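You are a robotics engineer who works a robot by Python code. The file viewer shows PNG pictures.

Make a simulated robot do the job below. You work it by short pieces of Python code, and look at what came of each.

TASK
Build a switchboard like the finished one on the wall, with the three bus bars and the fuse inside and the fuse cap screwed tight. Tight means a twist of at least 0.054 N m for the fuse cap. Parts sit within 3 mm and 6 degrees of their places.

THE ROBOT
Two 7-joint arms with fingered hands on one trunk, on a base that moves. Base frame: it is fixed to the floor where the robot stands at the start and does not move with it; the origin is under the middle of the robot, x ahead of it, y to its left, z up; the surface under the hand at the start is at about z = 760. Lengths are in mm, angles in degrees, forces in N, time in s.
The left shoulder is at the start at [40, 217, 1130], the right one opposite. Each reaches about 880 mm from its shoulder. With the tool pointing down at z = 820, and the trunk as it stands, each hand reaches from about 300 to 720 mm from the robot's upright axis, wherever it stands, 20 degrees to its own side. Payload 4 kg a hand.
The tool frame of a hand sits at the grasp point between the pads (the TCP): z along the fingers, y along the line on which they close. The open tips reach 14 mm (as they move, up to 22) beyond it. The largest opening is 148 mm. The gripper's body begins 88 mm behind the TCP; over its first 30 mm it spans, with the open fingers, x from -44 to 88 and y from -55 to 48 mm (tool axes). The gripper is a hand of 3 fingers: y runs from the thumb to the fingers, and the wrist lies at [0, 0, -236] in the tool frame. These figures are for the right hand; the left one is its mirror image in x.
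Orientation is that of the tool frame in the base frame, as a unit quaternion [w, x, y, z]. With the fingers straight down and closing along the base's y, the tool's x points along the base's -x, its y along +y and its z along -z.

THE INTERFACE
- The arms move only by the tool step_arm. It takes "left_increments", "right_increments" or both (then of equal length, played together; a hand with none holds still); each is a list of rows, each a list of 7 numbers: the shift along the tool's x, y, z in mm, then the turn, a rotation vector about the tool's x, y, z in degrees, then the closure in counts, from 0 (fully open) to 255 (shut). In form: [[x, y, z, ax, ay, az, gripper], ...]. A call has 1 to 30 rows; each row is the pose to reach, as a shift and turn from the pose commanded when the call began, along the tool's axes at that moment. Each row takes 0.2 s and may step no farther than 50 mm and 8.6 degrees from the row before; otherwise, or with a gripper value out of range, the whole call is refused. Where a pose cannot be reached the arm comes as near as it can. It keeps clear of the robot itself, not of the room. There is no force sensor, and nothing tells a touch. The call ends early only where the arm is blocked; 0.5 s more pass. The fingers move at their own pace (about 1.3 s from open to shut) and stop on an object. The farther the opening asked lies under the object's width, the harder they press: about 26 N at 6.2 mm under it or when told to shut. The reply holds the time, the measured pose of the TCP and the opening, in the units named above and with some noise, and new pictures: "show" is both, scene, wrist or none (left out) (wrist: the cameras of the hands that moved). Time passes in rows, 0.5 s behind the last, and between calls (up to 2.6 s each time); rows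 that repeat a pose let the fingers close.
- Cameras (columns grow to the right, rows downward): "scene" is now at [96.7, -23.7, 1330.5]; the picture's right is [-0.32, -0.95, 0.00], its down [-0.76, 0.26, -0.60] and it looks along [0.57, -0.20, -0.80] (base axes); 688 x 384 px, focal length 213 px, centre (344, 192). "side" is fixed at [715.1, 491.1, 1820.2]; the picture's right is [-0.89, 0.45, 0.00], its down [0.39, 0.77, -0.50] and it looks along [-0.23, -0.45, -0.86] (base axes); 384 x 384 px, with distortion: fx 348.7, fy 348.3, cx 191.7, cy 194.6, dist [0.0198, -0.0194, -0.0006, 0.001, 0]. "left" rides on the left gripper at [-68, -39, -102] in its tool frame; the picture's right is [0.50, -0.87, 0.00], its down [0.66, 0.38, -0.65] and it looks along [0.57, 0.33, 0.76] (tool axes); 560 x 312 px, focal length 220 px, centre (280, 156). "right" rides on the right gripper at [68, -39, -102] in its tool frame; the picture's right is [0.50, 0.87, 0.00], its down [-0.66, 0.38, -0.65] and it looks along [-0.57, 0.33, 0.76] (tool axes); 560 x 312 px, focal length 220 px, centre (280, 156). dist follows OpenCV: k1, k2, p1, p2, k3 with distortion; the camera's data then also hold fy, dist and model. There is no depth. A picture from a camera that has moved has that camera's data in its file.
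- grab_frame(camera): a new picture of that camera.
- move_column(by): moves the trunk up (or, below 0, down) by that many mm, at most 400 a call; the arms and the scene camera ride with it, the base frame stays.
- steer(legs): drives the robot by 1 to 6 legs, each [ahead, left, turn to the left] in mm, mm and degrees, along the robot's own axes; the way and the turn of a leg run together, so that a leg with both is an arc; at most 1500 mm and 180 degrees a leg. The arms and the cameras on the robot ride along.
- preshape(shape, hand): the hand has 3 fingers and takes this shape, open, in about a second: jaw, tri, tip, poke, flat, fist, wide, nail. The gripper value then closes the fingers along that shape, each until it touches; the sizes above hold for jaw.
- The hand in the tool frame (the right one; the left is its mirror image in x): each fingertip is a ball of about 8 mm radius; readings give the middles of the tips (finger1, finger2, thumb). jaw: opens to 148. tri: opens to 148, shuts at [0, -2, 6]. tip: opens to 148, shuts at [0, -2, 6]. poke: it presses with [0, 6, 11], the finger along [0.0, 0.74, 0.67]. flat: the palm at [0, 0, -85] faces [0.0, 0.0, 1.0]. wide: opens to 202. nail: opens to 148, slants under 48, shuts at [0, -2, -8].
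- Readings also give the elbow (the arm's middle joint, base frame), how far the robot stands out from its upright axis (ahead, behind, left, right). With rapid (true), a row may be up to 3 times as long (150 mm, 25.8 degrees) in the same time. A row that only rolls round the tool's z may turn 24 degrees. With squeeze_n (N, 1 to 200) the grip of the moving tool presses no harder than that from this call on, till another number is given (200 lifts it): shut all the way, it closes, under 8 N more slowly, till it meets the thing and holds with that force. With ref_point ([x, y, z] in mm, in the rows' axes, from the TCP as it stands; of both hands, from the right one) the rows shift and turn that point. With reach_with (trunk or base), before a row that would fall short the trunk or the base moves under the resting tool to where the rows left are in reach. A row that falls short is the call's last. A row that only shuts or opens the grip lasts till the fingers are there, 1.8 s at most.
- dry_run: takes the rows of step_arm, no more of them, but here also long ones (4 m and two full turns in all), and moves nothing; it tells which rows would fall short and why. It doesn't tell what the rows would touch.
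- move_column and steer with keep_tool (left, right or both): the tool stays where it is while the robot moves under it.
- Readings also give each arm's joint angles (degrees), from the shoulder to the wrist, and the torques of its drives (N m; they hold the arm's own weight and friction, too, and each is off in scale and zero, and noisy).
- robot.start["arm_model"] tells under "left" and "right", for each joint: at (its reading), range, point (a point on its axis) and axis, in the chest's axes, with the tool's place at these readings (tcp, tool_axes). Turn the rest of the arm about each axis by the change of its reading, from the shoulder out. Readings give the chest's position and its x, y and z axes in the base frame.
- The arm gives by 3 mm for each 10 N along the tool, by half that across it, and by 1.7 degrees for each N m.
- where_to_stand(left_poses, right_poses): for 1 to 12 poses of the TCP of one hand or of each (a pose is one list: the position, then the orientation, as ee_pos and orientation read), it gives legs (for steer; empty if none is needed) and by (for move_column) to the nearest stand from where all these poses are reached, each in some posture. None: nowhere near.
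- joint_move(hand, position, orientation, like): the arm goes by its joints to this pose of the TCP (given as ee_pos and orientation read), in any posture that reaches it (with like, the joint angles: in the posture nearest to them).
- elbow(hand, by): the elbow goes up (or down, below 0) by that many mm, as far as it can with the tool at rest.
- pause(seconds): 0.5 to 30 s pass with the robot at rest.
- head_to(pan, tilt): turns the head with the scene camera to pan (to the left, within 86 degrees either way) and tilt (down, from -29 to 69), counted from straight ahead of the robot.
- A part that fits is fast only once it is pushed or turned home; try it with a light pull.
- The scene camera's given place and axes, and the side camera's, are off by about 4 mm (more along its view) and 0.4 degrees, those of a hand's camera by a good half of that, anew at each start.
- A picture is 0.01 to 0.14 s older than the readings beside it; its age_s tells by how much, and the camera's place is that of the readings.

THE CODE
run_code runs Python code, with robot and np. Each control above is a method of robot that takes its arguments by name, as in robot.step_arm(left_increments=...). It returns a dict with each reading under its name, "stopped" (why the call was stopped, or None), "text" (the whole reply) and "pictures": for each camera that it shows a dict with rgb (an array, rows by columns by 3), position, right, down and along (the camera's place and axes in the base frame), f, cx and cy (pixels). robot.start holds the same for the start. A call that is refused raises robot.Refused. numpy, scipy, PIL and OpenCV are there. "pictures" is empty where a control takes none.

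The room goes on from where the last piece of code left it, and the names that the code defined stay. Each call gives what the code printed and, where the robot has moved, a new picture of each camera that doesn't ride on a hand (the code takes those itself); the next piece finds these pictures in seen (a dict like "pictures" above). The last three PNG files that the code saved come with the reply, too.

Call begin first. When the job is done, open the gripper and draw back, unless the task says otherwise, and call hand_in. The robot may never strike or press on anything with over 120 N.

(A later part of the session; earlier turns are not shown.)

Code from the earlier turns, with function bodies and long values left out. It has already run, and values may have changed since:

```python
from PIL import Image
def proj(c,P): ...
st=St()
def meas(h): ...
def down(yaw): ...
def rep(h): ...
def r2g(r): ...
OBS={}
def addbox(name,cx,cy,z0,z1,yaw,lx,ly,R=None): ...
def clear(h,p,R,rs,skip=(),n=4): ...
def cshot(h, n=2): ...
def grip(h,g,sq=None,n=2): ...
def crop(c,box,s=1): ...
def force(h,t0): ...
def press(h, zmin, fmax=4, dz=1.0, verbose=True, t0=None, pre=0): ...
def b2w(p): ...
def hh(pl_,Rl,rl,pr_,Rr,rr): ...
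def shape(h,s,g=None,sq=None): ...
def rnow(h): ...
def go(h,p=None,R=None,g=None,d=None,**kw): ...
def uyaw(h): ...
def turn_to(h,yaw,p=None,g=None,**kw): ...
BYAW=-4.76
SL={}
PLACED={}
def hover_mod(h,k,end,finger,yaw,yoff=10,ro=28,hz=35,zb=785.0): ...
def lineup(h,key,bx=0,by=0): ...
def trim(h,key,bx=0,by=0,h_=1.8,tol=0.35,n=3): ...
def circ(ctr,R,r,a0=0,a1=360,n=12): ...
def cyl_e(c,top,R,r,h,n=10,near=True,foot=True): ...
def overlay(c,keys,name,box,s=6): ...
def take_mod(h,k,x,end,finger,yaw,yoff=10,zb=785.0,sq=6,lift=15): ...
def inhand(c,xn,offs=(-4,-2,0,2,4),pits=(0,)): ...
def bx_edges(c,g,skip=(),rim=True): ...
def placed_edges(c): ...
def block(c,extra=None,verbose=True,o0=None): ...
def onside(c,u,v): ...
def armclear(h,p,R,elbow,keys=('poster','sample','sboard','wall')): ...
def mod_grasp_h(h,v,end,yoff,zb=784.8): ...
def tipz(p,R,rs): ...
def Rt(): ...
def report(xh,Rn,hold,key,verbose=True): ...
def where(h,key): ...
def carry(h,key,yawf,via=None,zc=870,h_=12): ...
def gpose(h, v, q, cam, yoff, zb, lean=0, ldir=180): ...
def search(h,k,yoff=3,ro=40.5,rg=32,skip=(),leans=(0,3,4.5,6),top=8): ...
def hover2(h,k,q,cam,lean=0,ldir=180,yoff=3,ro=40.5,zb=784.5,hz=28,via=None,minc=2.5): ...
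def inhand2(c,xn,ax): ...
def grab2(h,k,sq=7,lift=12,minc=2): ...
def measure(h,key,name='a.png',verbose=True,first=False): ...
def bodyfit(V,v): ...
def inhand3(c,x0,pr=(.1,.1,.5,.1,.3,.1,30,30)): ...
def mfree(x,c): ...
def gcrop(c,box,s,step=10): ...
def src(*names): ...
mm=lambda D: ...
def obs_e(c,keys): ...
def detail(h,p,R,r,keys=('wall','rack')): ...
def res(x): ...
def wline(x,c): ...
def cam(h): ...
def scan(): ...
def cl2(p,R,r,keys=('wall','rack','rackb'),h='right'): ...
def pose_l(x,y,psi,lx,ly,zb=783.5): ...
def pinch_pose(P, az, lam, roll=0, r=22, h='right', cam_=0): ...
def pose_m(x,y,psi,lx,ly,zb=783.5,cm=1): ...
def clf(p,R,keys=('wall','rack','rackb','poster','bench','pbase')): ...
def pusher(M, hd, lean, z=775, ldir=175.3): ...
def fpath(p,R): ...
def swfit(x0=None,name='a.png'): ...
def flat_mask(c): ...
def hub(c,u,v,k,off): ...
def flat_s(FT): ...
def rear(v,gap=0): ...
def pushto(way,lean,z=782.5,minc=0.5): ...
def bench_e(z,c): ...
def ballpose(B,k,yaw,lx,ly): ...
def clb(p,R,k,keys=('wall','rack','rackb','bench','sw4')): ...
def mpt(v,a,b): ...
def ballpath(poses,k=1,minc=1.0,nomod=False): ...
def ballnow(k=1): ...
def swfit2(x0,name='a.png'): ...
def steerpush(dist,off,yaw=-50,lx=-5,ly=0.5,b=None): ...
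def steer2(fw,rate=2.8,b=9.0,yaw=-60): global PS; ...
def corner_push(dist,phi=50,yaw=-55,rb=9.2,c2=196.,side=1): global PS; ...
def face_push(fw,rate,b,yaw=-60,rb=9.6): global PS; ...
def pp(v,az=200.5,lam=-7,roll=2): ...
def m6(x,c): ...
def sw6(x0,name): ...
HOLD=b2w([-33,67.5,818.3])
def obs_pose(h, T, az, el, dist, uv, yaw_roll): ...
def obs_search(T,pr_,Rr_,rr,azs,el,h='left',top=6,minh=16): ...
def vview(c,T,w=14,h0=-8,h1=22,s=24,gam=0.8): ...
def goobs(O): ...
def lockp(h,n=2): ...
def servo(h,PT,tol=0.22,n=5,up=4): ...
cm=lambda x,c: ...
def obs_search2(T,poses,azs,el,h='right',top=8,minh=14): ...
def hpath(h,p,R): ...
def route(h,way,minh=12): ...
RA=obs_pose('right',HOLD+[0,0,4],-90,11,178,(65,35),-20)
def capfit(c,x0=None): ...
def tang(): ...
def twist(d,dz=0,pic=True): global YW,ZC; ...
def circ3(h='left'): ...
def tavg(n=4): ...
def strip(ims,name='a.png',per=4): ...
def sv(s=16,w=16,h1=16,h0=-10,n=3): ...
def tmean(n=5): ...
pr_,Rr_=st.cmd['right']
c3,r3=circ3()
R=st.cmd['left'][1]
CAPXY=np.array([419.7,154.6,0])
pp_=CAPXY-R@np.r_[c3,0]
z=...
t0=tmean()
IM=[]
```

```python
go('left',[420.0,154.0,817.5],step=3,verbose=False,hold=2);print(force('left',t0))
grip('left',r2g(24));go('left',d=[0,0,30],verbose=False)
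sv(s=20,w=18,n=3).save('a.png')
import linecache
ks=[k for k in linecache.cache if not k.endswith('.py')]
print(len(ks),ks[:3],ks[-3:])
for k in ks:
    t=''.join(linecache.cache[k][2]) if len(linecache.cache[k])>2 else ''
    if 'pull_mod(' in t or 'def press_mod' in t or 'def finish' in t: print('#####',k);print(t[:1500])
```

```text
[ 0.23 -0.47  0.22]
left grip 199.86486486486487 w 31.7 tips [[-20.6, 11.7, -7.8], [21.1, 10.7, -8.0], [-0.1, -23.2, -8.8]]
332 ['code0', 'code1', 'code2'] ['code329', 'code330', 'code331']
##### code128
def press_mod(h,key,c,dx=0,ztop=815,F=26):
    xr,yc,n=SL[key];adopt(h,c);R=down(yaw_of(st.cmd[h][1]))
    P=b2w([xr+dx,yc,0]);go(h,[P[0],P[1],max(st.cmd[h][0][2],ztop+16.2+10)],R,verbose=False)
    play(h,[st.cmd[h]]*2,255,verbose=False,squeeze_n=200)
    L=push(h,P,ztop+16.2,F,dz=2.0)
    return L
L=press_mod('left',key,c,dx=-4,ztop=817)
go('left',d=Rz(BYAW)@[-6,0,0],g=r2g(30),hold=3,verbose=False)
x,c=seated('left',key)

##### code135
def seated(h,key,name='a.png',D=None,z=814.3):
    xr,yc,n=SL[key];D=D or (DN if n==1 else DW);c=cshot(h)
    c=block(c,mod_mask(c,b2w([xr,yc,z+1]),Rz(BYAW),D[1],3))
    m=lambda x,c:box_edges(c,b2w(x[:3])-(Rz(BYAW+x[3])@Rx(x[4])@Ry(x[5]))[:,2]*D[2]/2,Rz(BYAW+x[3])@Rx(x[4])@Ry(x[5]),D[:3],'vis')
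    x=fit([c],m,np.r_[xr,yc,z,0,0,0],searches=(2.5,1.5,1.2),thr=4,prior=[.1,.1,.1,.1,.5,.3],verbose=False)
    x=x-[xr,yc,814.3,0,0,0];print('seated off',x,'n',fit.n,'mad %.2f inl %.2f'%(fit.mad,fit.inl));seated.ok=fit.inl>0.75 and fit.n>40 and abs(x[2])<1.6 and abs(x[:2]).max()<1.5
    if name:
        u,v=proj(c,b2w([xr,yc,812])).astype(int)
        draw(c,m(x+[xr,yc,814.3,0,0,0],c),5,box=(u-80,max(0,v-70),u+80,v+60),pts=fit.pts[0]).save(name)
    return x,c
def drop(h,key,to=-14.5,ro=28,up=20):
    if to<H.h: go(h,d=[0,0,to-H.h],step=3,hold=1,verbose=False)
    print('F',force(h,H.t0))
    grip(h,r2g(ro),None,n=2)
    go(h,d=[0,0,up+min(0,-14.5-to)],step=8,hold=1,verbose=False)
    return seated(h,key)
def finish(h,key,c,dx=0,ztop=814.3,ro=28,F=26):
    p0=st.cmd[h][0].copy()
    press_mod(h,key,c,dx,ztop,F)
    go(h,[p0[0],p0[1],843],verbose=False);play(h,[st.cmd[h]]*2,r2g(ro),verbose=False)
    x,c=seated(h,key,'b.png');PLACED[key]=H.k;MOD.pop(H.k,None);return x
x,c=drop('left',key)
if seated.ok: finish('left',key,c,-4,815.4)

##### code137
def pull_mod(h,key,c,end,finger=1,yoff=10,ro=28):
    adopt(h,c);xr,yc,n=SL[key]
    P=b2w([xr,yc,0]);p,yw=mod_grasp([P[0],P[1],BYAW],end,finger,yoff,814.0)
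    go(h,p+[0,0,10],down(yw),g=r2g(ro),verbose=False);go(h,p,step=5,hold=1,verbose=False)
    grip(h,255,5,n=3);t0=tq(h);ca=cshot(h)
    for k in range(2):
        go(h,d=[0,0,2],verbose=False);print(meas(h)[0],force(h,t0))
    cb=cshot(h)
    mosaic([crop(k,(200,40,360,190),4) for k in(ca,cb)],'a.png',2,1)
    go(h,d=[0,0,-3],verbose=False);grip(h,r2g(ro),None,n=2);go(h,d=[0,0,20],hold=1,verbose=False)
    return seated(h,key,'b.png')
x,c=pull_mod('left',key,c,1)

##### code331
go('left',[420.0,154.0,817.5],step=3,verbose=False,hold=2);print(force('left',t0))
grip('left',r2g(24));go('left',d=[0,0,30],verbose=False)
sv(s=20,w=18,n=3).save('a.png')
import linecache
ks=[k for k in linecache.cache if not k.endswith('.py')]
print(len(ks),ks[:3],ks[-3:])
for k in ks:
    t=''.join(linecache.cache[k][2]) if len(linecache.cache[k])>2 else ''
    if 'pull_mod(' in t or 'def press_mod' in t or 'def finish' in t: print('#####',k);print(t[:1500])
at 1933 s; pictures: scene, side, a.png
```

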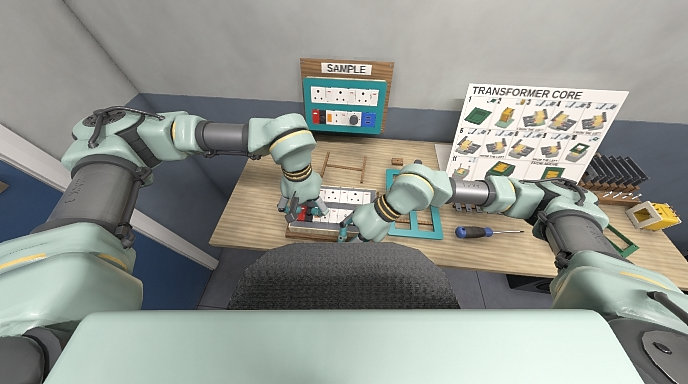

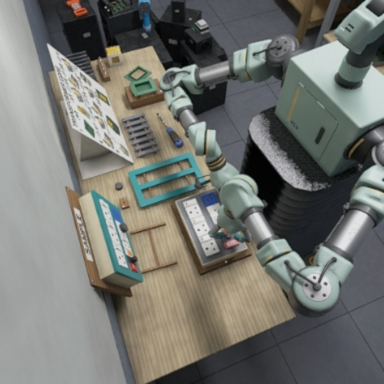

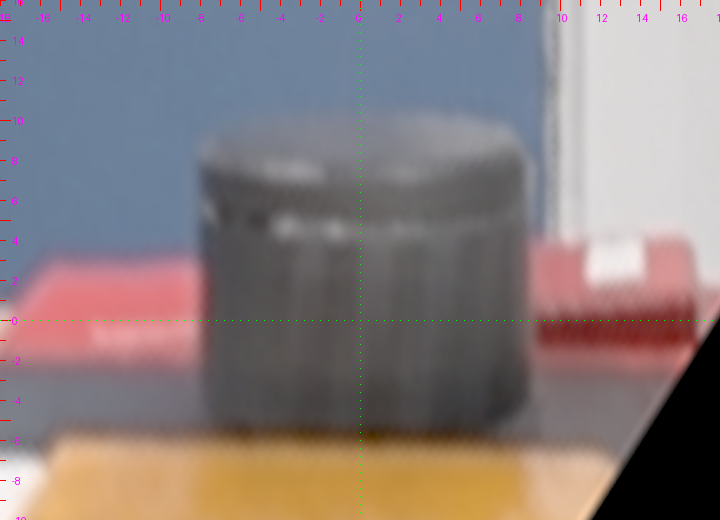

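```python
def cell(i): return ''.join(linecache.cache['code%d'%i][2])
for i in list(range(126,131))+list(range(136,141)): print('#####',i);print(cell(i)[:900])
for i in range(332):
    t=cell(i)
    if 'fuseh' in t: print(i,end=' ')
```

```text
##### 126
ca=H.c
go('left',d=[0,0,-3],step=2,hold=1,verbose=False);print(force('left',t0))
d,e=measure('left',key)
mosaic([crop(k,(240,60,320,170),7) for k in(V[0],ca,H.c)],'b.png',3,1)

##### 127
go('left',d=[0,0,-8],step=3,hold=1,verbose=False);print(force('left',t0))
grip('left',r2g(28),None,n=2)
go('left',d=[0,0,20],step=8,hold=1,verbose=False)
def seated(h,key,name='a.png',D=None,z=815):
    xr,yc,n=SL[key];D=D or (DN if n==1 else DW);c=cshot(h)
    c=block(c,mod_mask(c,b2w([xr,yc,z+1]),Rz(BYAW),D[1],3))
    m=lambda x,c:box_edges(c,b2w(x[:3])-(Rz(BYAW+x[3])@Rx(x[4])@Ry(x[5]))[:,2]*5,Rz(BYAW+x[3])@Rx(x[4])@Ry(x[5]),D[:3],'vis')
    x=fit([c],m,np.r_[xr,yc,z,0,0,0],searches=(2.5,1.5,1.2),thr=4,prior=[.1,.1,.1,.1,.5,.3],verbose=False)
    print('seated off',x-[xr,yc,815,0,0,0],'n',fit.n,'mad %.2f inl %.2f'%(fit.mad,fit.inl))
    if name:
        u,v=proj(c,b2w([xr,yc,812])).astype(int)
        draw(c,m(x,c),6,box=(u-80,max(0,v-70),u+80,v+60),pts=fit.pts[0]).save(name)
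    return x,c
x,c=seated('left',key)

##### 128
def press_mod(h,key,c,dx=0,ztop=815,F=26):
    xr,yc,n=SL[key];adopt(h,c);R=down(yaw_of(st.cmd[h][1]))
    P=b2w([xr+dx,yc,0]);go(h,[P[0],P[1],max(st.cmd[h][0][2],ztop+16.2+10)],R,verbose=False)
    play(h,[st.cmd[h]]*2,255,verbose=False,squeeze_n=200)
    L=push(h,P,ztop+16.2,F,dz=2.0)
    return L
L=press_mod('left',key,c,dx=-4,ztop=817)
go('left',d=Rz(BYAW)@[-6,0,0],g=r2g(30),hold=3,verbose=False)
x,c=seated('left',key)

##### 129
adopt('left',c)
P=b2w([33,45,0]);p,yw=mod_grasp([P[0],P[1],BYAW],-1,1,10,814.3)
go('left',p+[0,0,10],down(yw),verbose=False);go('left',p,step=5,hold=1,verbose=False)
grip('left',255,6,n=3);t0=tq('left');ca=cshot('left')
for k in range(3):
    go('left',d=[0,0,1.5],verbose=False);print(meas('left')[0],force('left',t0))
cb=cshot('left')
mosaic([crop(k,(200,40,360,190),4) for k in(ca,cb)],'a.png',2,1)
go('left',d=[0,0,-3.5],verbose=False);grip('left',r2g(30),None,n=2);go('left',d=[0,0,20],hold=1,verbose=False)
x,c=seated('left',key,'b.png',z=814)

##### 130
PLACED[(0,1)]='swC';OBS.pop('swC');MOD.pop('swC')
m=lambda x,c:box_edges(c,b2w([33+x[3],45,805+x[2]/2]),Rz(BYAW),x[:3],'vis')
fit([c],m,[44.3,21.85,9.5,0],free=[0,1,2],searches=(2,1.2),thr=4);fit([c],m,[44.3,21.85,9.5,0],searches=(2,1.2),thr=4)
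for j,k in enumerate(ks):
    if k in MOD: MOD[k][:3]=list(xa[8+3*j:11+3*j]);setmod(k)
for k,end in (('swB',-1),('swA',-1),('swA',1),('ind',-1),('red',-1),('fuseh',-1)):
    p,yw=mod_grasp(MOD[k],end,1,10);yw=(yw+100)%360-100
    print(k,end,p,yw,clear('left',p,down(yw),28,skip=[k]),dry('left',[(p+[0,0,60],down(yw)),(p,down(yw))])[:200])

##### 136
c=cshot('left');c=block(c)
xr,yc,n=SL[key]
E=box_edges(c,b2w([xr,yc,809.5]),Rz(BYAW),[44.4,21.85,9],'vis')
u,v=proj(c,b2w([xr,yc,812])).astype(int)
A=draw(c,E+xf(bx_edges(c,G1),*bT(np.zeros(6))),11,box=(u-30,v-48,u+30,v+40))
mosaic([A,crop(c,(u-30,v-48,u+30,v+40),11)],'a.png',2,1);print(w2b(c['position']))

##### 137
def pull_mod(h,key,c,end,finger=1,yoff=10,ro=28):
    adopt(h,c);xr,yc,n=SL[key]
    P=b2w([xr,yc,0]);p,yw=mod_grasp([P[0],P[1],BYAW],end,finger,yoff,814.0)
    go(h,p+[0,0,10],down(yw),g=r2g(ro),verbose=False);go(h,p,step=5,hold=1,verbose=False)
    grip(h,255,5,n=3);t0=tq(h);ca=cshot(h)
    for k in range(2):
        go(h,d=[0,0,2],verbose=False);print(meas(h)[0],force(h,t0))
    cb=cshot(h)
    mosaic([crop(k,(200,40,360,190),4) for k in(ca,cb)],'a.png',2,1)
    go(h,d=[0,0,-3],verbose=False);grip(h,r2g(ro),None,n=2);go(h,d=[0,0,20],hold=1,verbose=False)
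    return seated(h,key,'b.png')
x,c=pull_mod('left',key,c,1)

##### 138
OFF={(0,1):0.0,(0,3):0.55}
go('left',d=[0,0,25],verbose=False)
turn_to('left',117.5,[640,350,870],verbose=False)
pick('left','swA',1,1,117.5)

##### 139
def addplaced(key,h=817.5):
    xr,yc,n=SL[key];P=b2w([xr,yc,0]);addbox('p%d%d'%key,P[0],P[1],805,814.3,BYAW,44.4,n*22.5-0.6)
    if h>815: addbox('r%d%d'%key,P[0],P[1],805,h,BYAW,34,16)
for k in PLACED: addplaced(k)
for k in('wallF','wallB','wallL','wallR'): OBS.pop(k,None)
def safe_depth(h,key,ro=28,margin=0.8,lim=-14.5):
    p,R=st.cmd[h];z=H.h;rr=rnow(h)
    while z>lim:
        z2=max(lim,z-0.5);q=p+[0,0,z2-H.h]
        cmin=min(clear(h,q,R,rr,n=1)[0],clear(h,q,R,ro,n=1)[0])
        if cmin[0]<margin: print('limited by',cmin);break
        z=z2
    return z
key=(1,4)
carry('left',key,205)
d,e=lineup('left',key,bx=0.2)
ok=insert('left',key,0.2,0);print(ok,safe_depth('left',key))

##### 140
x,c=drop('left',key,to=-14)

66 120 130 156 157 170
at 1933 s; pictures: none, as the robot has not moved
```

```python
SH=b2w([-33,-33.75,823.5]);print(SH)
dv=SH-HOLD;dv[2]=0
RB=(RA[0]+dv,RA[1]);print(RB[0],clear('right',RB[0],RB[1],10))
route('right',[(RA[0]+[-5,-30,12],RA[1]),(RB[0]+[0,0,12],RB[1]),RB])
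c=cshot('right',3);vview(c,[SH[0],SH[1],814.3],w=32,h0=-10,h1=16,s=18,gam=0.9).save('a.png')
Image.fromarray(c['rgb']).resize((1120,624),Image.BICUBIC).save('b.png')
```

```text
[411.51  53.45 823.5 ]
[321.46 -39.25 814.89] [(20.9, 'boxtop'), (30.7, 'boxframe'), (35.2, 'p16'), (39.1, 'bench')]
41 (18.7, 'boxtop')
67 (26.3, 'boxtop')
128 (21.8, 'boxtop')
at 1936 s; pictures: scene, side, a.png, b.png
```

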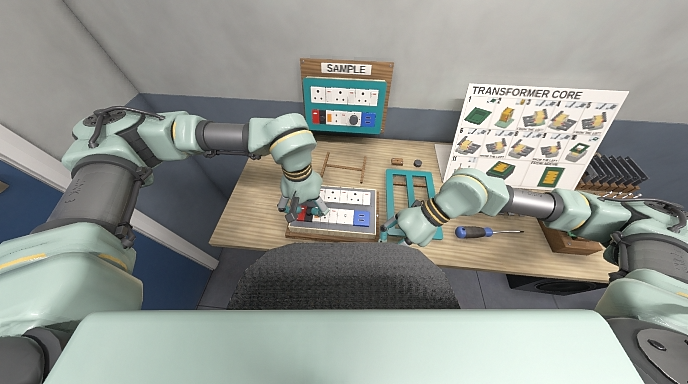

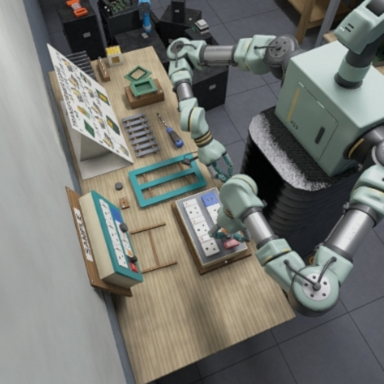

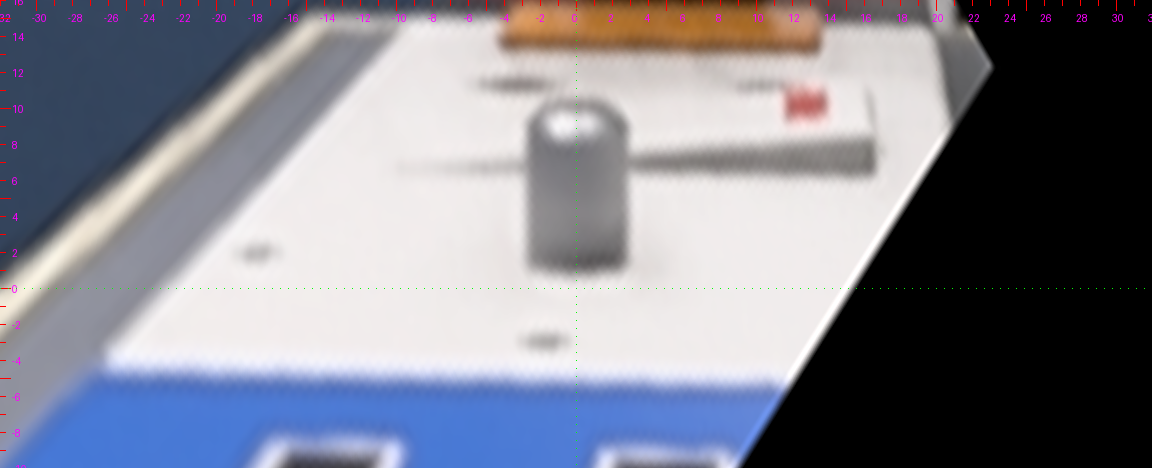

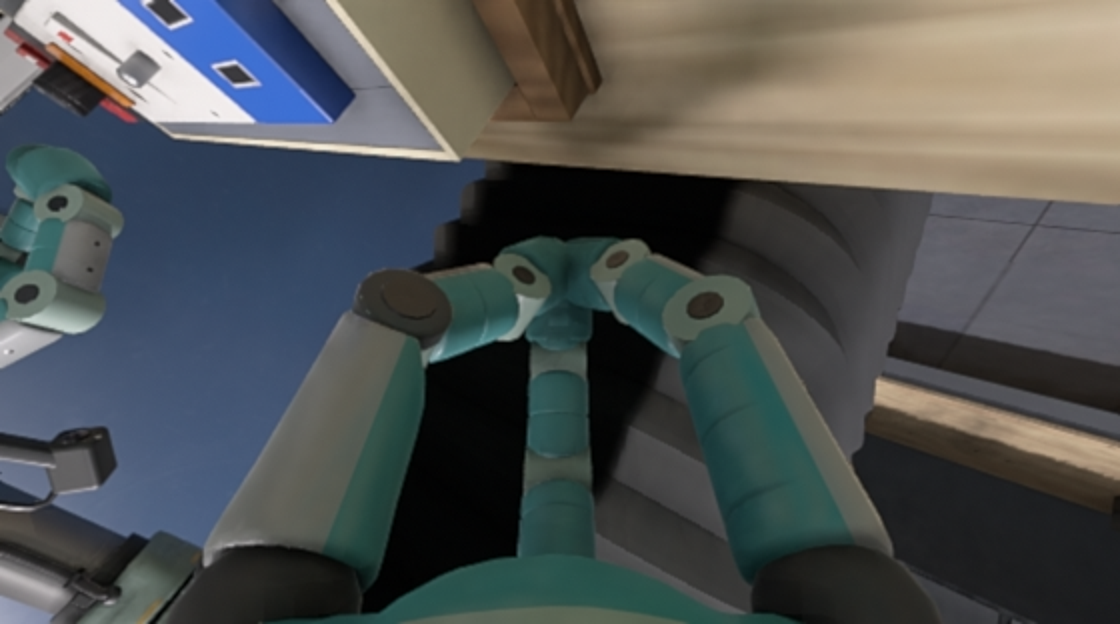

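```python
def sv2(T,s=14,w=20,h1=16,h0=-10,n=2,gam=0.9): return vview(cshot('right',n),T,h1=h1,h0=h0,s=s,w=w,gam=gam)
T=np.array([SH[0],SH[1],814.3])
grip('left',r2g(18))
turn_to('left',180,[SH[0],SH[1]-0.6,850],verbose=False)
go('left',[SH[0],SH[1]-0.6,830],verbose=False);go('left',[SH[0],SH[1]-0.6,816.5],step=5,verbose=False,hold=2);rep('left')
t0=tmean(4);IM=[sv2(T)]
grip('left',255,7);print(circ3(),force('left',t0))
IM.append(sv2(T))
for k in range(3):
    go('left',d=[0,0,1.2],verbose=False,hold=2);F=force('left',t0);print(st.cmd['left'][0][2],meas('left')[0],F.round(1),np.array(st.last['left_fingertips'])[:,2]);IM.append(sv2(T))
    if F[2]<-4: break
go('left',[SH[0],SH[1]-0.6,816.0],step=3,verbose=False,hold=2);print(force('left',t0))
grip('left',r2g(18));go('left',d=[0,0,30],verbose=False);IM.append(sv2(T))
strip(IM,per=3)
```

```text
left grip 220.54054054054055 w 20.4 tips [[-13.9, 7.7, -9.8], [13.8, 9.2, -8.7], [0.8, -17.2, -8.5]]
left t1941 p [411.6  52.1 817. ] err [ 0.09 -0.75  0.5 ] aerr [ 0.11 -0.23  0.23] yaw -179.8 w 20.1 q [81, 13, -96, 114, -135, 105, 158]
left grip 255 w 2.7 tips [[-7.1, 4.0, -8.8], [7.4, 4.3, -9.3], [0.1, -9.1, -7.9]]
(array([ 0.25, -0.49]), np.float64(8.61012125815234)) [ 0.2   0.12 -0.55]
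817.7 [411.6  51.9 817.3] [ 0.1 -0.  -1.9] [-8.8 -9.3 -7.9]
818.9000000000001 [411.8  52.3 819.4] [ 0.1 -0.8 -2.3] [-8.8 -9.3 -8.6]
820.1000000000001 [411.8  52.3 819.5] [-0.2 -0.7 -2.2] [-8.8 -9.3 -8.6]
[-0.85  0.13  5.1 ]
left grip 220.54054054054055 w 19.5 tips [[-14.7, 9.7, -8.4], [15.5, 9.4, -7.7], [-0.2, -17.6, -7.7]]
at 1950 s; pictures: scene, side, a.png
```

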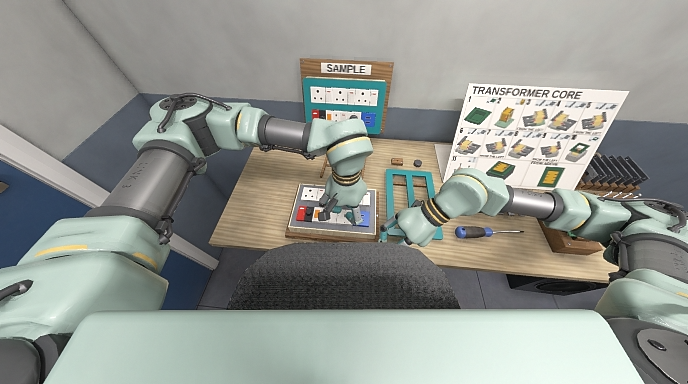

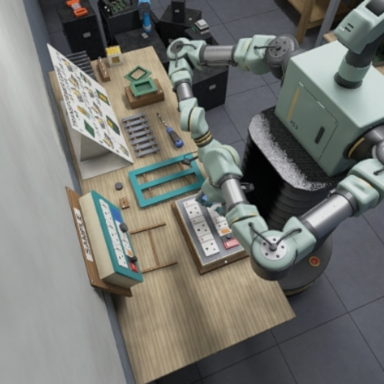

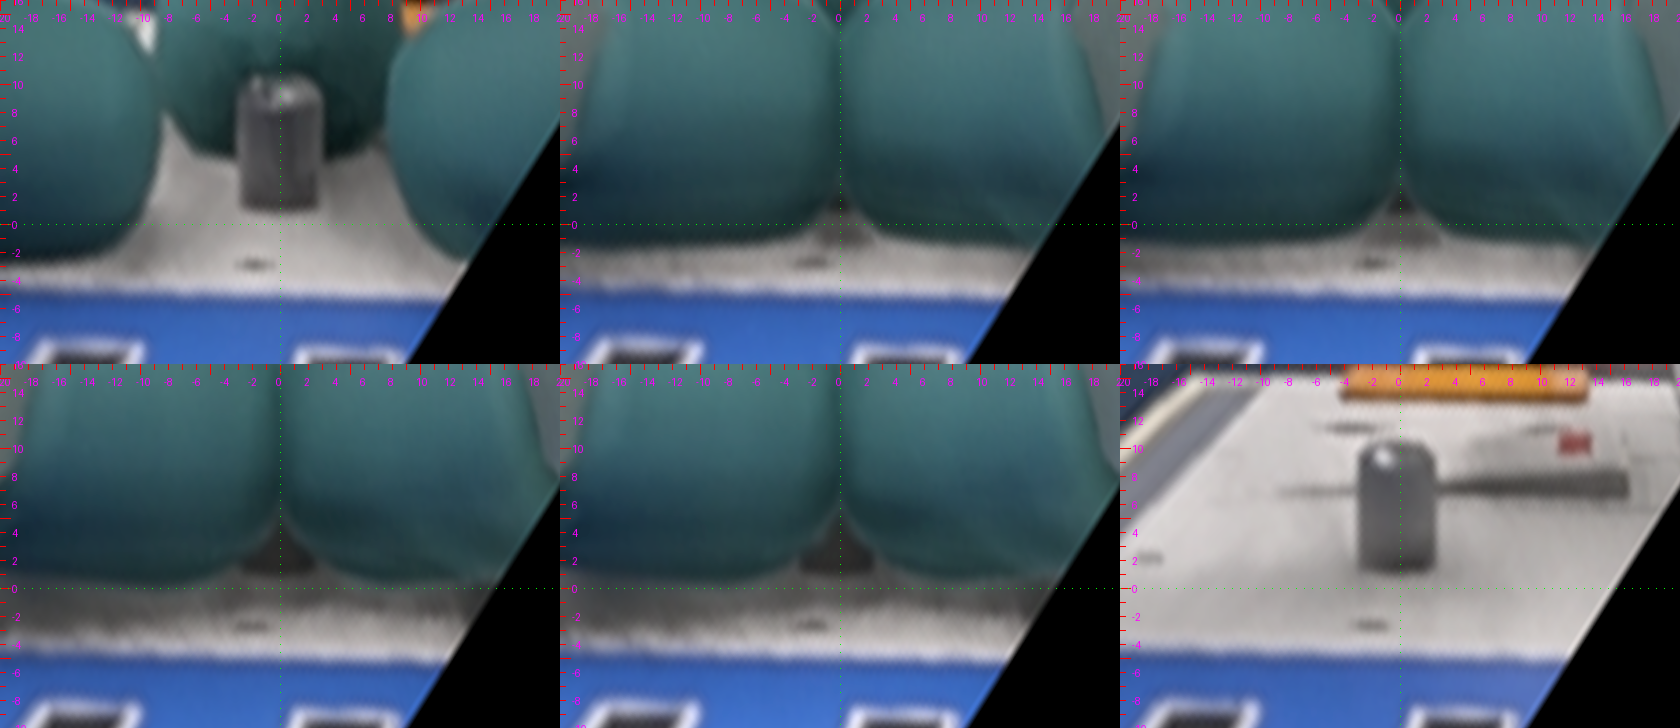

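```python
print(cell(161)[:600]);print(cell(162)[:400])
go('left',[419.7,154.6,880],verbose=False)
shape('left','tip');grip('left',255,200,n=3)
route('right',[(RB[0]+[0,0,12],RB[1]),(RA[0]+[-5,-30,12],RA[1]),RA])
c=cshot('right',3);vview(c,HOLD,w=32,h0=-16,h1=16,s=18,gam=0.6).save('a.png')
grip('left',r2g(30));c=lockp('left',3);print(c['hold'] if 'hold' in c else c.keys())
u,v=proj(c,HOLD).astype(int);crop(c,(u-80,v-60,u+80,v+60),7).save('b.png')
```

```text
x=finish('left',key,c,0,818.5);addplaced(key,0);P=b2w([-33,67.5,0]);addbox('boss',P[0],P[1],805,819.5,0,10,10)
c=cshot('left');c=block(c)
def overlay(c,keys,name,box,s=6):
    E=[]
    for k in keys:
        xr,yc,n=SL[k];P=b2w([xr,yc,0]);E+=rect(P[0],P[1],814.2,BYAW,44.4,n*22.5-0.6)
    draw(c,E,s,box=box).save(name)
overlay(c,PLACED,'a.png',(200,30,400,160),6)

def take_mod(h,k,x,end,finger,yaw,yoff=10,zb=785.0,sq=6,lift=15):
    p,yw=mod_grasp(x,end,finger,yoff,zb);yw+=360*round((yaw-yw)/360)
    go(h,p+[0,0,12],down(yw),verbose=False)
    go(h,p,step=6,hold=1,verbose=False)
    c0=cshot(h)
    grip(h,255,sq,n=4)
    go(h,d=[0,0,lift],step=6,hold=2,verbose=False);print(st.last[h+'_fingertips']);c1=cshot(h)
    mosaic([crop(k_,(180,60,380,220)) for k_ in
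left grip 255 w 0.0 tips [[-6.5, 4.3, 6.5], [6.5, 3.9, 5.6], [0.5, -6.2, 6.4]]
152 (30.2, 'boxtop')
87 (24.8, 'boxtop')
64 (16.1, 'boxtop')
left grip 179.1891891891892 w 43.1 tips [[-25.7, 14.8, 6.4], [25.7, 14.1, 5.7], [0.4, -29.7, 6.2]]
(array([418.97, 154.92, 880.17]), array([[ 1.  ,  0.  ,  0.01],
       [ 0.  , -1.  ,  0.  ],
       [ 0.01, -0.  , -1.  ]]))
at 1964 s; pictures: scene, side, a.png, b.png
```

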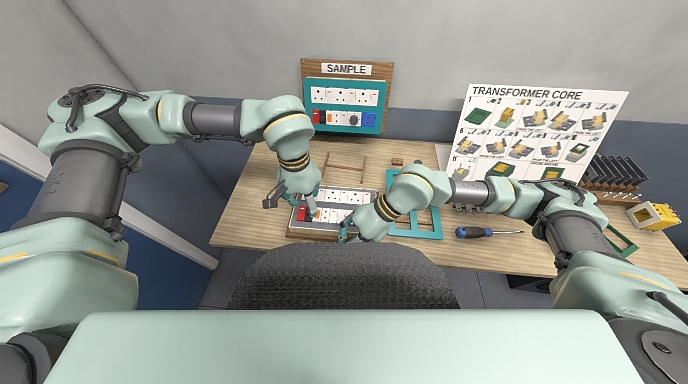

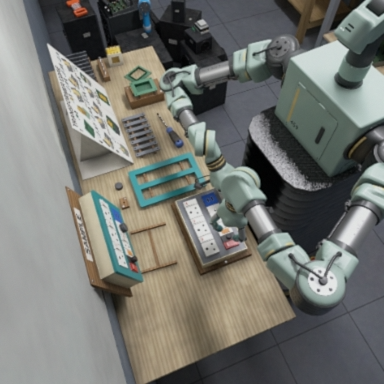

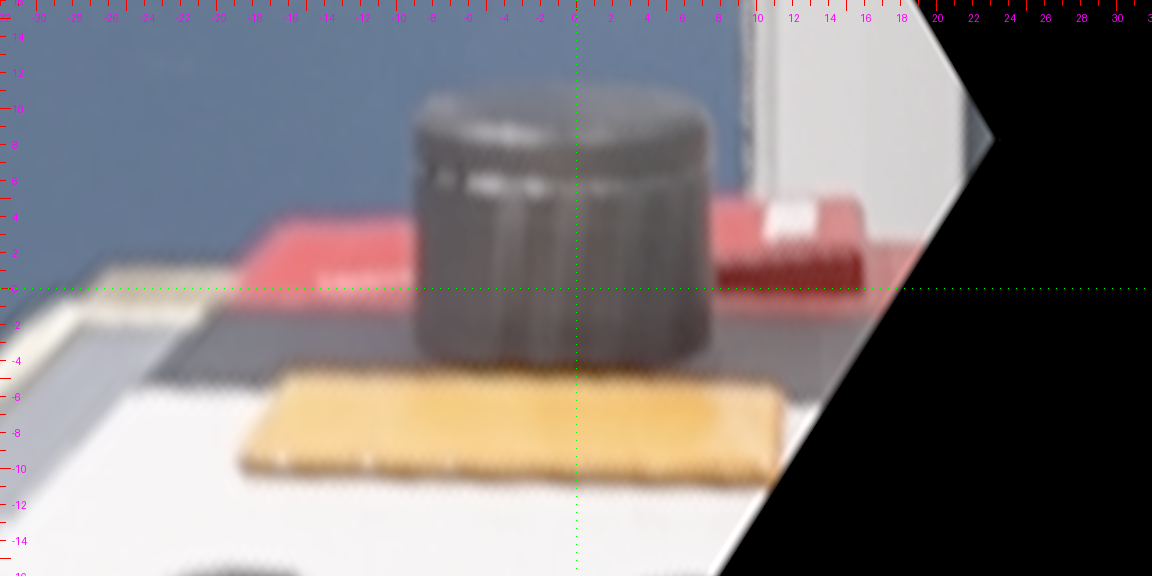

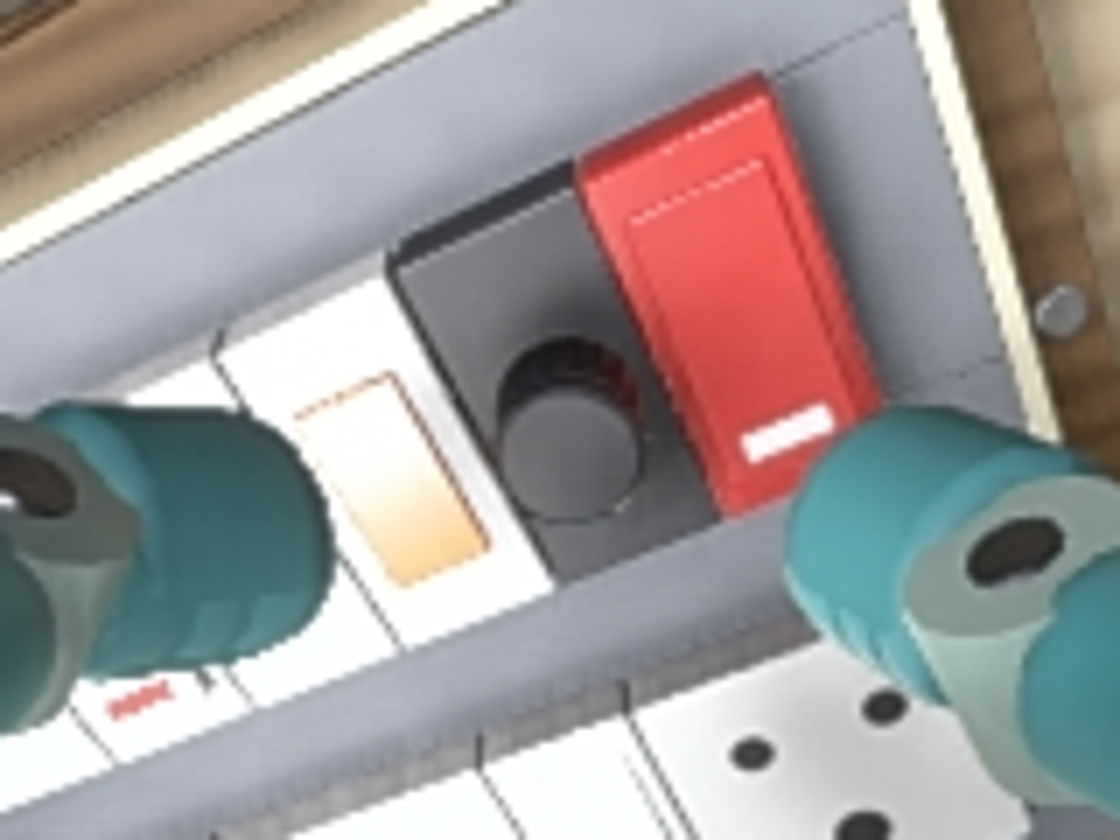

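```python
addbox('capon',HOLD[0],HOLD[1],814,827.4,BYAW,14,14);OBS.pop('fuse2',None)
grip('left',255,200,n=3)
for dx,yw in((-22,145.2),(22,205.2)):
    P=b2w([-33+dx,67.5,0]);p=np.array([P[0],P[1],830.5])
    print(P,clear('left',p,down(yw),7,n=5),hh(p,down(yw),8,*st.cmd['right'],rnow('right')))
IM=[]
for dx,yw in((-22,145.2),(22,205.2)):
    P=b2w([-33+dx,67.5,0])
    turn_to('left',yw,[P[0],P[1],862],verbose=False)
    go('left',[P[0],P[1],840],step=10,verbose=False);go('left',[P[0],P[1],835],step=6,verbose=False)
    L=press('left',808,30,dz=2,verbose=True)
    IM.append(vview(cshot('right',2),HOLD,w=32,h0=-12,h1=16,s=12,gam=0.6))
    go('left',[P[0],P[1],862],step=10,verbose=False)
IM.append(vview(cshot('right',2),HOLD,w=32,h0=-12,h1=16,s=12,gam=0.6));strip(IM,per=2)
```

```text
left grip 255 w 0.0 tips [[-4.6, 3.6, 6.2], [5.9, 3.4, 5.8], [0.1, -5.6, 4.6]]
[397.99 156.18   0.  ] [(1.4, 'capon'), (1.9, 'p11'), (2.8, 'r10'), (3.3, 'p10'), (3.3, 'p12')] 47.221313410734155
[441.84 152.53   0.  ] [(1.4, 'capon'), (1.9, 'p11'), (2.8, 'r10'), (3.3, 'p10'), (3.3, 'p12')] 47.24758078733487
cmd z, read z, fk z, F
 [[831.  831.  834.3   0.   -0.2  -0.5]
 [829.  830.6 833.9  -0.1  -0.3   3.4]
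 [827.  830.5 833.2  -0.5  -0.4   6.4]
 [825.  830.2 832.8  -0.9  -0.3  10.6]
 [823.  830.1 833.7  -1.4   0.1  16. ]
 [821.  830.3 833.2  -1.8   0.8  20.7]
 [819.  830.2 832.2  -0.8   1.6  25.6]
 [817.  830.1 832.3  -1.7   2.2  28.1]
 [815.  830.  832.4  -1.1   2.6  32.3]]
cmd z, read z, fk z, F
 [[831.  831.  833.8   0.    0.1   0.1]
 [829.  830.6 834.   -0.2   0.6   3.1]
 [827.  830.5 833.4  -0.6   0.7   6.2]
 [825.  830.9 834.7  -1.    1.3  10.9]
 [823.  830.7 835.3  -1.8   0.2  14.3]
 [821.  830.6 833.6  -2.    0.9  19.7]
 [819.  830.5 833.7  -3.    1.2  24.1]
 [817.  830.4 832.5  -3.7   1.9  28.4]
 [815.  830.4 831.5  -4.2   2.5  33. ]]
at 1985 s; pictures: scene, side, a.png
```

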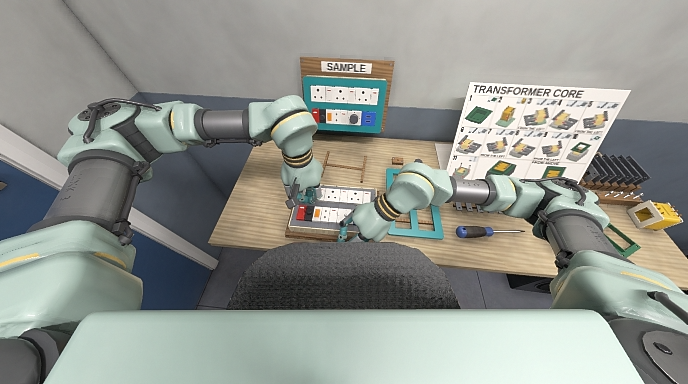

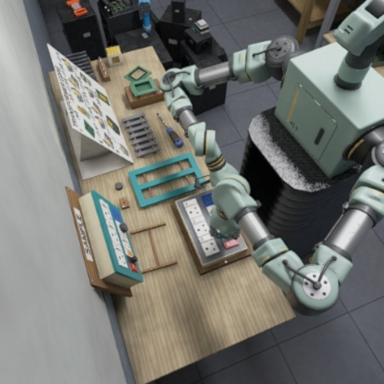

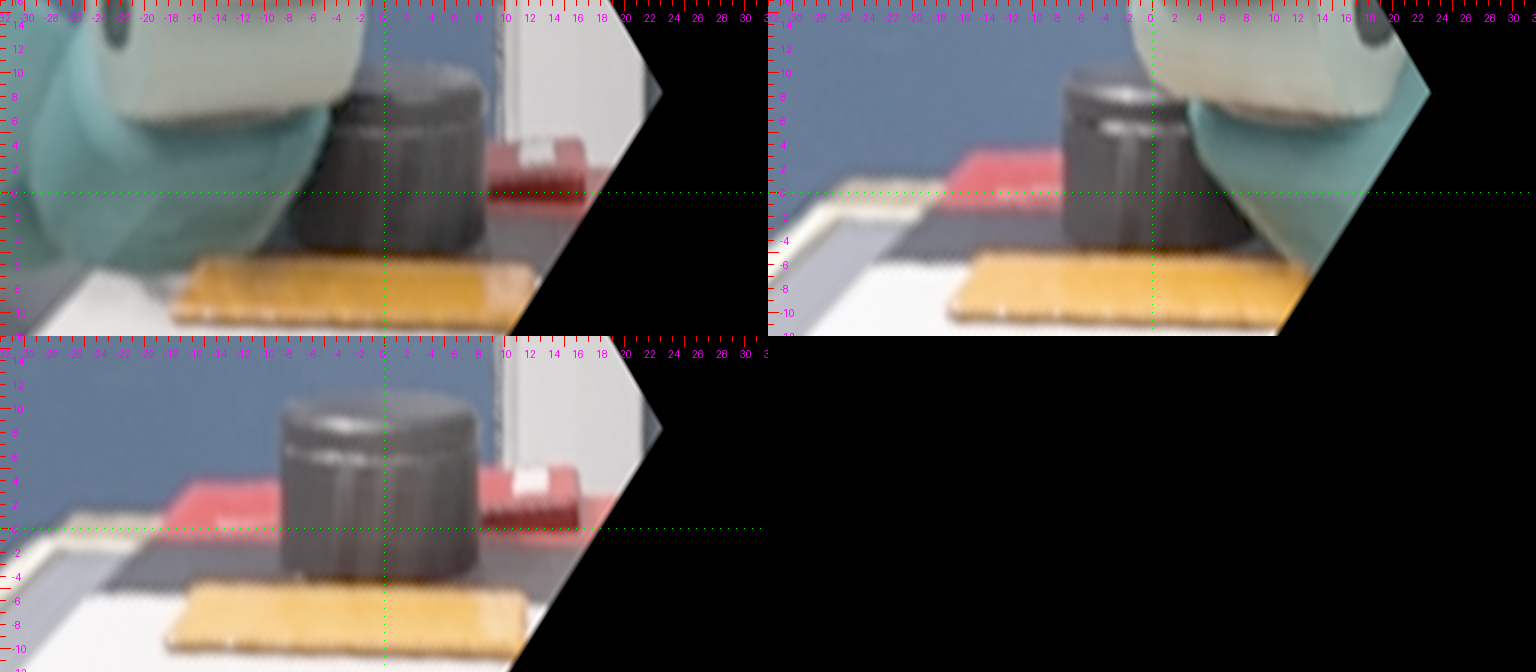

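```python
def pulltest(sq=3,n=3,dz=1.2,z0=819.5,fmax=2.5):
    global t0
    go('left',[419.7,154.6,880],verbose=False);turn_to('left',180,verbose=False)
    shape('left','nail');grip('left',r2g(22),9,n=3)
    go('left',[419.9,154.0,832],verbose=False)
    go('left',[419.9,154.0,z0],step=6,verbose=False,hold=2)
    t0=tmean(4);IM=[sv(s=12,h1=20,n=2)]
    grip('left',255,sq,n=3);print(circ3(),force('left',t0))
    IM.append(sv(s=12,h1=20,n=2))
    for k in range(n):
        go('left',d=[0,0,dz],verbose=False,hold=2);F=force('left',t0);print(round(st.cmd['left'][0][2],1),meas('left')[0],F.round(1));IM.append(sv(s=12,h1=20,n=2))
        if F[2]<-fmax: break
    go('left',[419.9,154.0,z0-1],step=3,verbose=False,hold=2);print(force('left',t0))
    grip('left',r2g(22),9);go('left',d=[0,0,30],verbose=False);IM.append(sv(s=12,h1=20,n=2))
    strip(IM,per=3)
pulltest()
```

```text
left grip 206.75675675675674 w 28.2 tips [[-18.6, 10.3, -8.8], [18.8, 11.5, -8.4], [0.3, -22.2, -7.8]]
left grip 255 w 13.8 tips [[-12.2, 7.1, -8.8], [13.3, 6.6, -8.0], [-0.3, -15.1, -8.5]]
(array([ 0.41, -0.43]), np.float64(14.685552046150901)) [-0.09 -0.73 -0.73]
820.7 [420.5 154.5 819.5] [-0.1 -0.2 -1.6]
821.9 [419.2 153.7 821.5] [ 0.1 -0.  -2.8]
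[-0.62 -0.31  2.31]
left grip 206.75675675675674 w 27.0 tips [[-19.0, 11.2, -8.7], [19.0, 11.4, -7.7], [0.8, -22.7, -8.0]]
at 2001 s; pictures: scene, side, a.png
```

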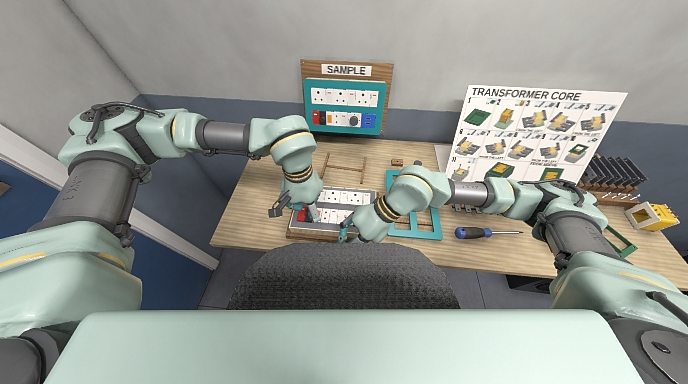

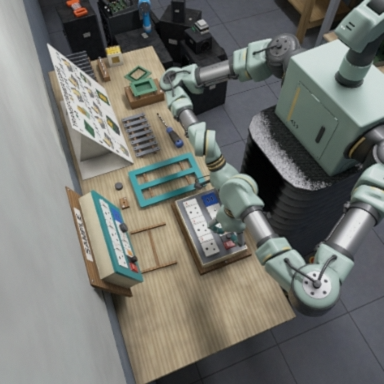

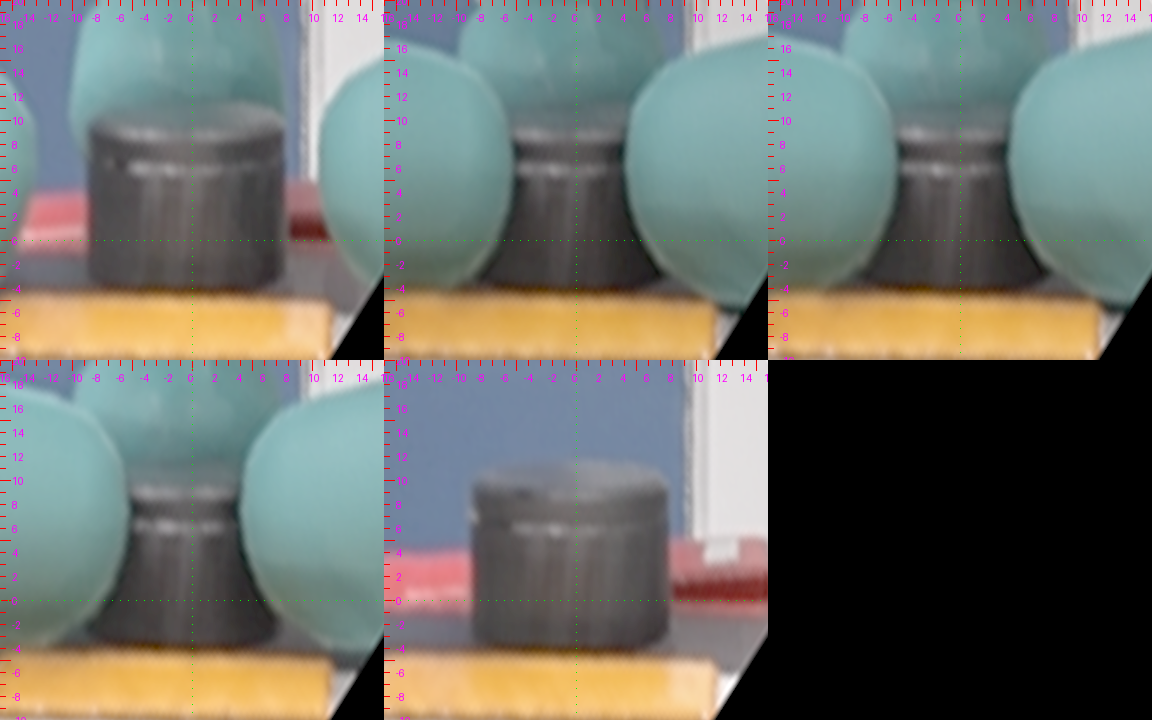

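```python
go('left',[419.7,154.6,880],verbose=False)
route('right',[(RA[0]+[-5,-30,12],RA[1]),(RB[0]+[0,0,15],RB[1]),(RB[0]+[20,-80,70],RB[1])])
shape('left','tip');grip('left',255,200,n=3)
def repress(key,dx,ztop,yw=145.2,F=29,h='left'):
    xr,yc,n=SL[key];P=b2w([xr+dx,yc,0])
    turn_to(h,yw,[P[0],P[1],856],verbose=False)
    go(h,[P[0],P[1],ztop+16.2+4],step=10,verbose=False)
    L=press(h,ztop+16.2-22,F,dz=2.5,verbose=False)
    print(key,PLACED[key],'z',L[:,1].round(1).tolist(),'F',L[-1,3:].round(1))
    go(h,[P[0],P[1],856],step=12,verbose=False)
repress((1,1),-22,814.3);repress((1,0),-16,815.4);repress((1,2),0,816.3);repress((1,3),0,814.3)
```

```text
70 (18.7, 'boxtop')
95 (26.6, 'boxtop')
157 (38.0, 'boxtop')
left grip 255 w 0.3 tips [[-5.5, 3.7, 5.8], [4.7, 4.1, 5.4], [-0.8, -4.9, 6.2]]
(1, 1) fuseh z [831.5, 831.4, 831.2, 831.1, 831.1, 830.9] F [-2.3  3.5 31. ]
(1, 0) red z [833.3, 832.6, 832.4, 832.2, 831.0, 830.9] F [-2.8  5.5 30.6]
(1, 2) ind z [833.8, 833.5, 833.4, 833.3, 832.3, 832.2] F [-3.6  3.2 30.6]
(1, 3) pin2 z [831.8, 831.6, 831.5, 831.4, 831.3, 830.4] F [-3.4  4.2 30.4]
at 2040 s; pictures: scene, side
```

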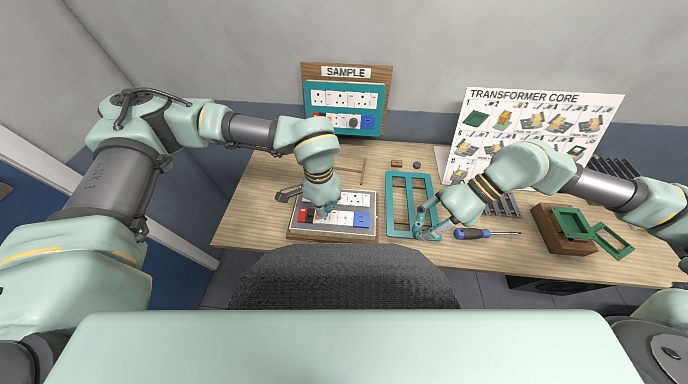

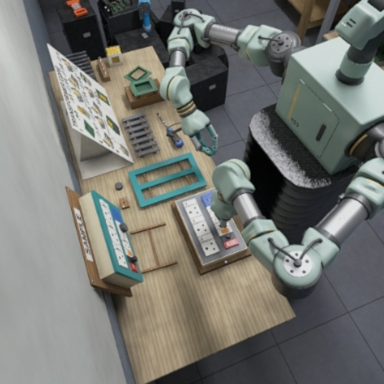

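```python
repress((1,4),-16,815.0);repress((1,5),-17.5,814.3);repress((1,6),0,814.3)
repress((0,5),-16,815.0);repress((0,4),0,814.3);repress((0,3),-16,815.0);repress((0,2),0,814.3);repress((0,1),-16,815.0);repress((0,0),0,814.3)
rep('left')
```

```text
(1, 4) swA z [832.3, 832.2, 832.0, 831.9, 831.8, 831.9] F [-3.3  4.3 31. ]
(1, 5) reg z [830.9, 830.8, 830.6, 830.5, 830.5, 829.2] F [-2.3  4.1 31.2]
(1, 6) usb z [832.3, 832.0, 831.9, 831.8, 830.5, 830.4] F [-4.8  3.9 30.7]
(0, 5) sw4 z [831.8, 831.7, 831.5, 831.4, 831.3, 831.4, 831.3] F [-2.8  5.2 31.7]
(0, 4) sock3 z [831.4, 831.3, 831.1, 831.0, 830.9, 830.9, 830.9] F [-3.7  5.5 32.2]
(0, 3) swB z [832.1, 832.0, 831.8, 831.7, 831.6, 831.9, 831.8] F [-4.2  6.9 33.8]
(0, 2) sock2 z [831.6, 831.4, 831.2, 831.1, 830.8, 830.8, 830.7] F [-5.9  3.  32.6]
(0, 1) swC z [831.6, 831.5, 831.3, 831.2, 831.1, 831.3, 831.2] F [-4.9  4.7 32.6]
(0, 0) sockL z [830.1, 829.8, 829.6, 830.4, 830.3, 830.2, 830.2] F [-4.9  4.5 31.9]
left t2099 p [485.7 160.1 857.2] err [-0.92  0.01  1.2 ] aerr [ 0.08 -0.14  0.14] yaw 145.3 w 0.3 q [88, 29, -98, 110, -126, 99, 106]
at 2099 s; pictures: scene, side
```

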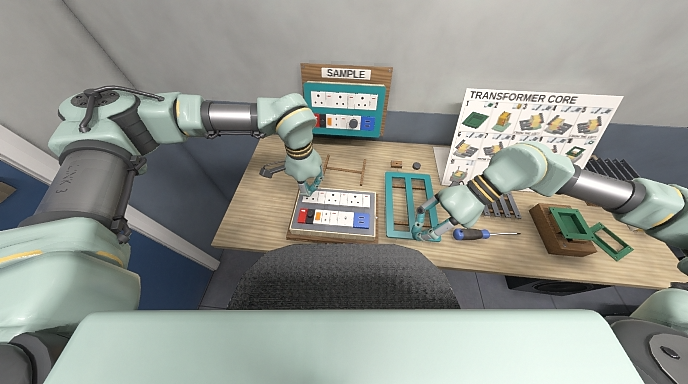

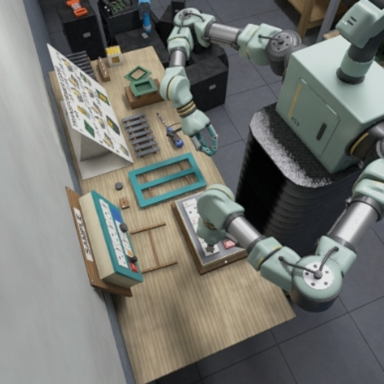

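```python
for yl,yw in((107.5,115.2),(-107.5,175.2)):
    P=b2w([0,yl,0]);print(clear('left',[P[0],P[1],821.5],down(yw),7,n=4))
    turn_to('left',yw,[P[0],P[1],856],verbose=False)
    go('left',[P[0],P[1],825.5],step=8,verbose=False)
    L=press('left',799,28,dz=2.5,verbose=False);print(L[:,1].round(1).tolist(),L[-1,3:].round(1))
    go('left',[P[0],P[1],860],step=12,verbose=False)
turn_to('left',150,[480,230,900],verbose=False)
print(OBS['knob'],OBS['fblock'],OBS['poster'],OBS['pbase'],OBS['cover'],OBS['sample'],OBS['sboard'])
rep('right');print(st.cmd['right'][1].round(2))
```

```text
[(2.2, 'boxtop'), (2.6, 'p00'), (2.6, 'p10'), (7.5, 'r10')]
[822.1, 821.2, 821.1, 823.1, 823.0, 822.8, 822.8] [-5.   5.2 31.5]
[(2.2, 'boxtop'), (2.6, 'p05'), (2.6, 'p16'), (7.5, 'r05')]
[820.8, 820.5, 820.4, 820.3, 819.9, 819.9, 819.8] [-4.4  2.7 33.3]
(array([ 648., -201.,  768.]), array([[1., 0., 0.],
       [0., 1., 0.],
       [0., 0., 1.]]), array([13., 13.,  8.])) (array([ 664., -135.,  766.]), array([[ 1.  ,  0.08,  0.  ],
       [-0.08,  1.  , -0.  ],
       [-0.  ,  0.  ,  1.  ]]), array([12., 21.,  6.])) (array([ 633.3 , -492.04,  889.74]), array([[ 0.48, -0.08,  0.87],
       [-0.04, -1.  , -0.07],
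       [ 0.88,  0.  , -0.48]]), array([150.85, 211.42,   3.  ])) (array([ 655.3 , -493.91,  762.  ]), array([[ 1.  ,  0.08,  0.  ],
       [-0.08,  1.  , -0.  ],
       [-0.  ,  0.  ,  1.  ]]), array([ 95.  , 209.42,   2.  ])) (array([ 492., -153.,  773.]), array([[ 1.  ,  0.08,  0.  ],
       [-0.08,  1.  , -0.  ],
       [-0.  ,  0.  ,  1.  ]]), array([121. ,  76.5,   7. ])) (array([753.67,  60.3 , 938.85]), array([[ 0.95,  0.08,  0.32],
       [-0.08,  1.  , -0.03],
       [-0.32,  0.  ,  0.95]]), array([ 34., 122.,  78.])) (array([783.39,  58.27, 954.26]), array([[ 0.95,  0.08,  0.32],
       [-0.08,  1.  , -0.03],
       [-0.32,  0.  ,  0.95]]), array([  8., 145., 120.]))
right t2117 p [ 342.1 -120.5  885.2] err [ 0.64 -1.25  0.31] aerr [-0.01 -0.03 -0.22] yaw 122.0 w 0.0 q [62, 69, -75, 130, -91, 75, -5]
[[ 0.5  -0.83 -0.23]
 [-0.59 -0.53  0.61]
 [-0.63 -0.17 -0.76]]
at 2117 s; pictures: scene, side
```

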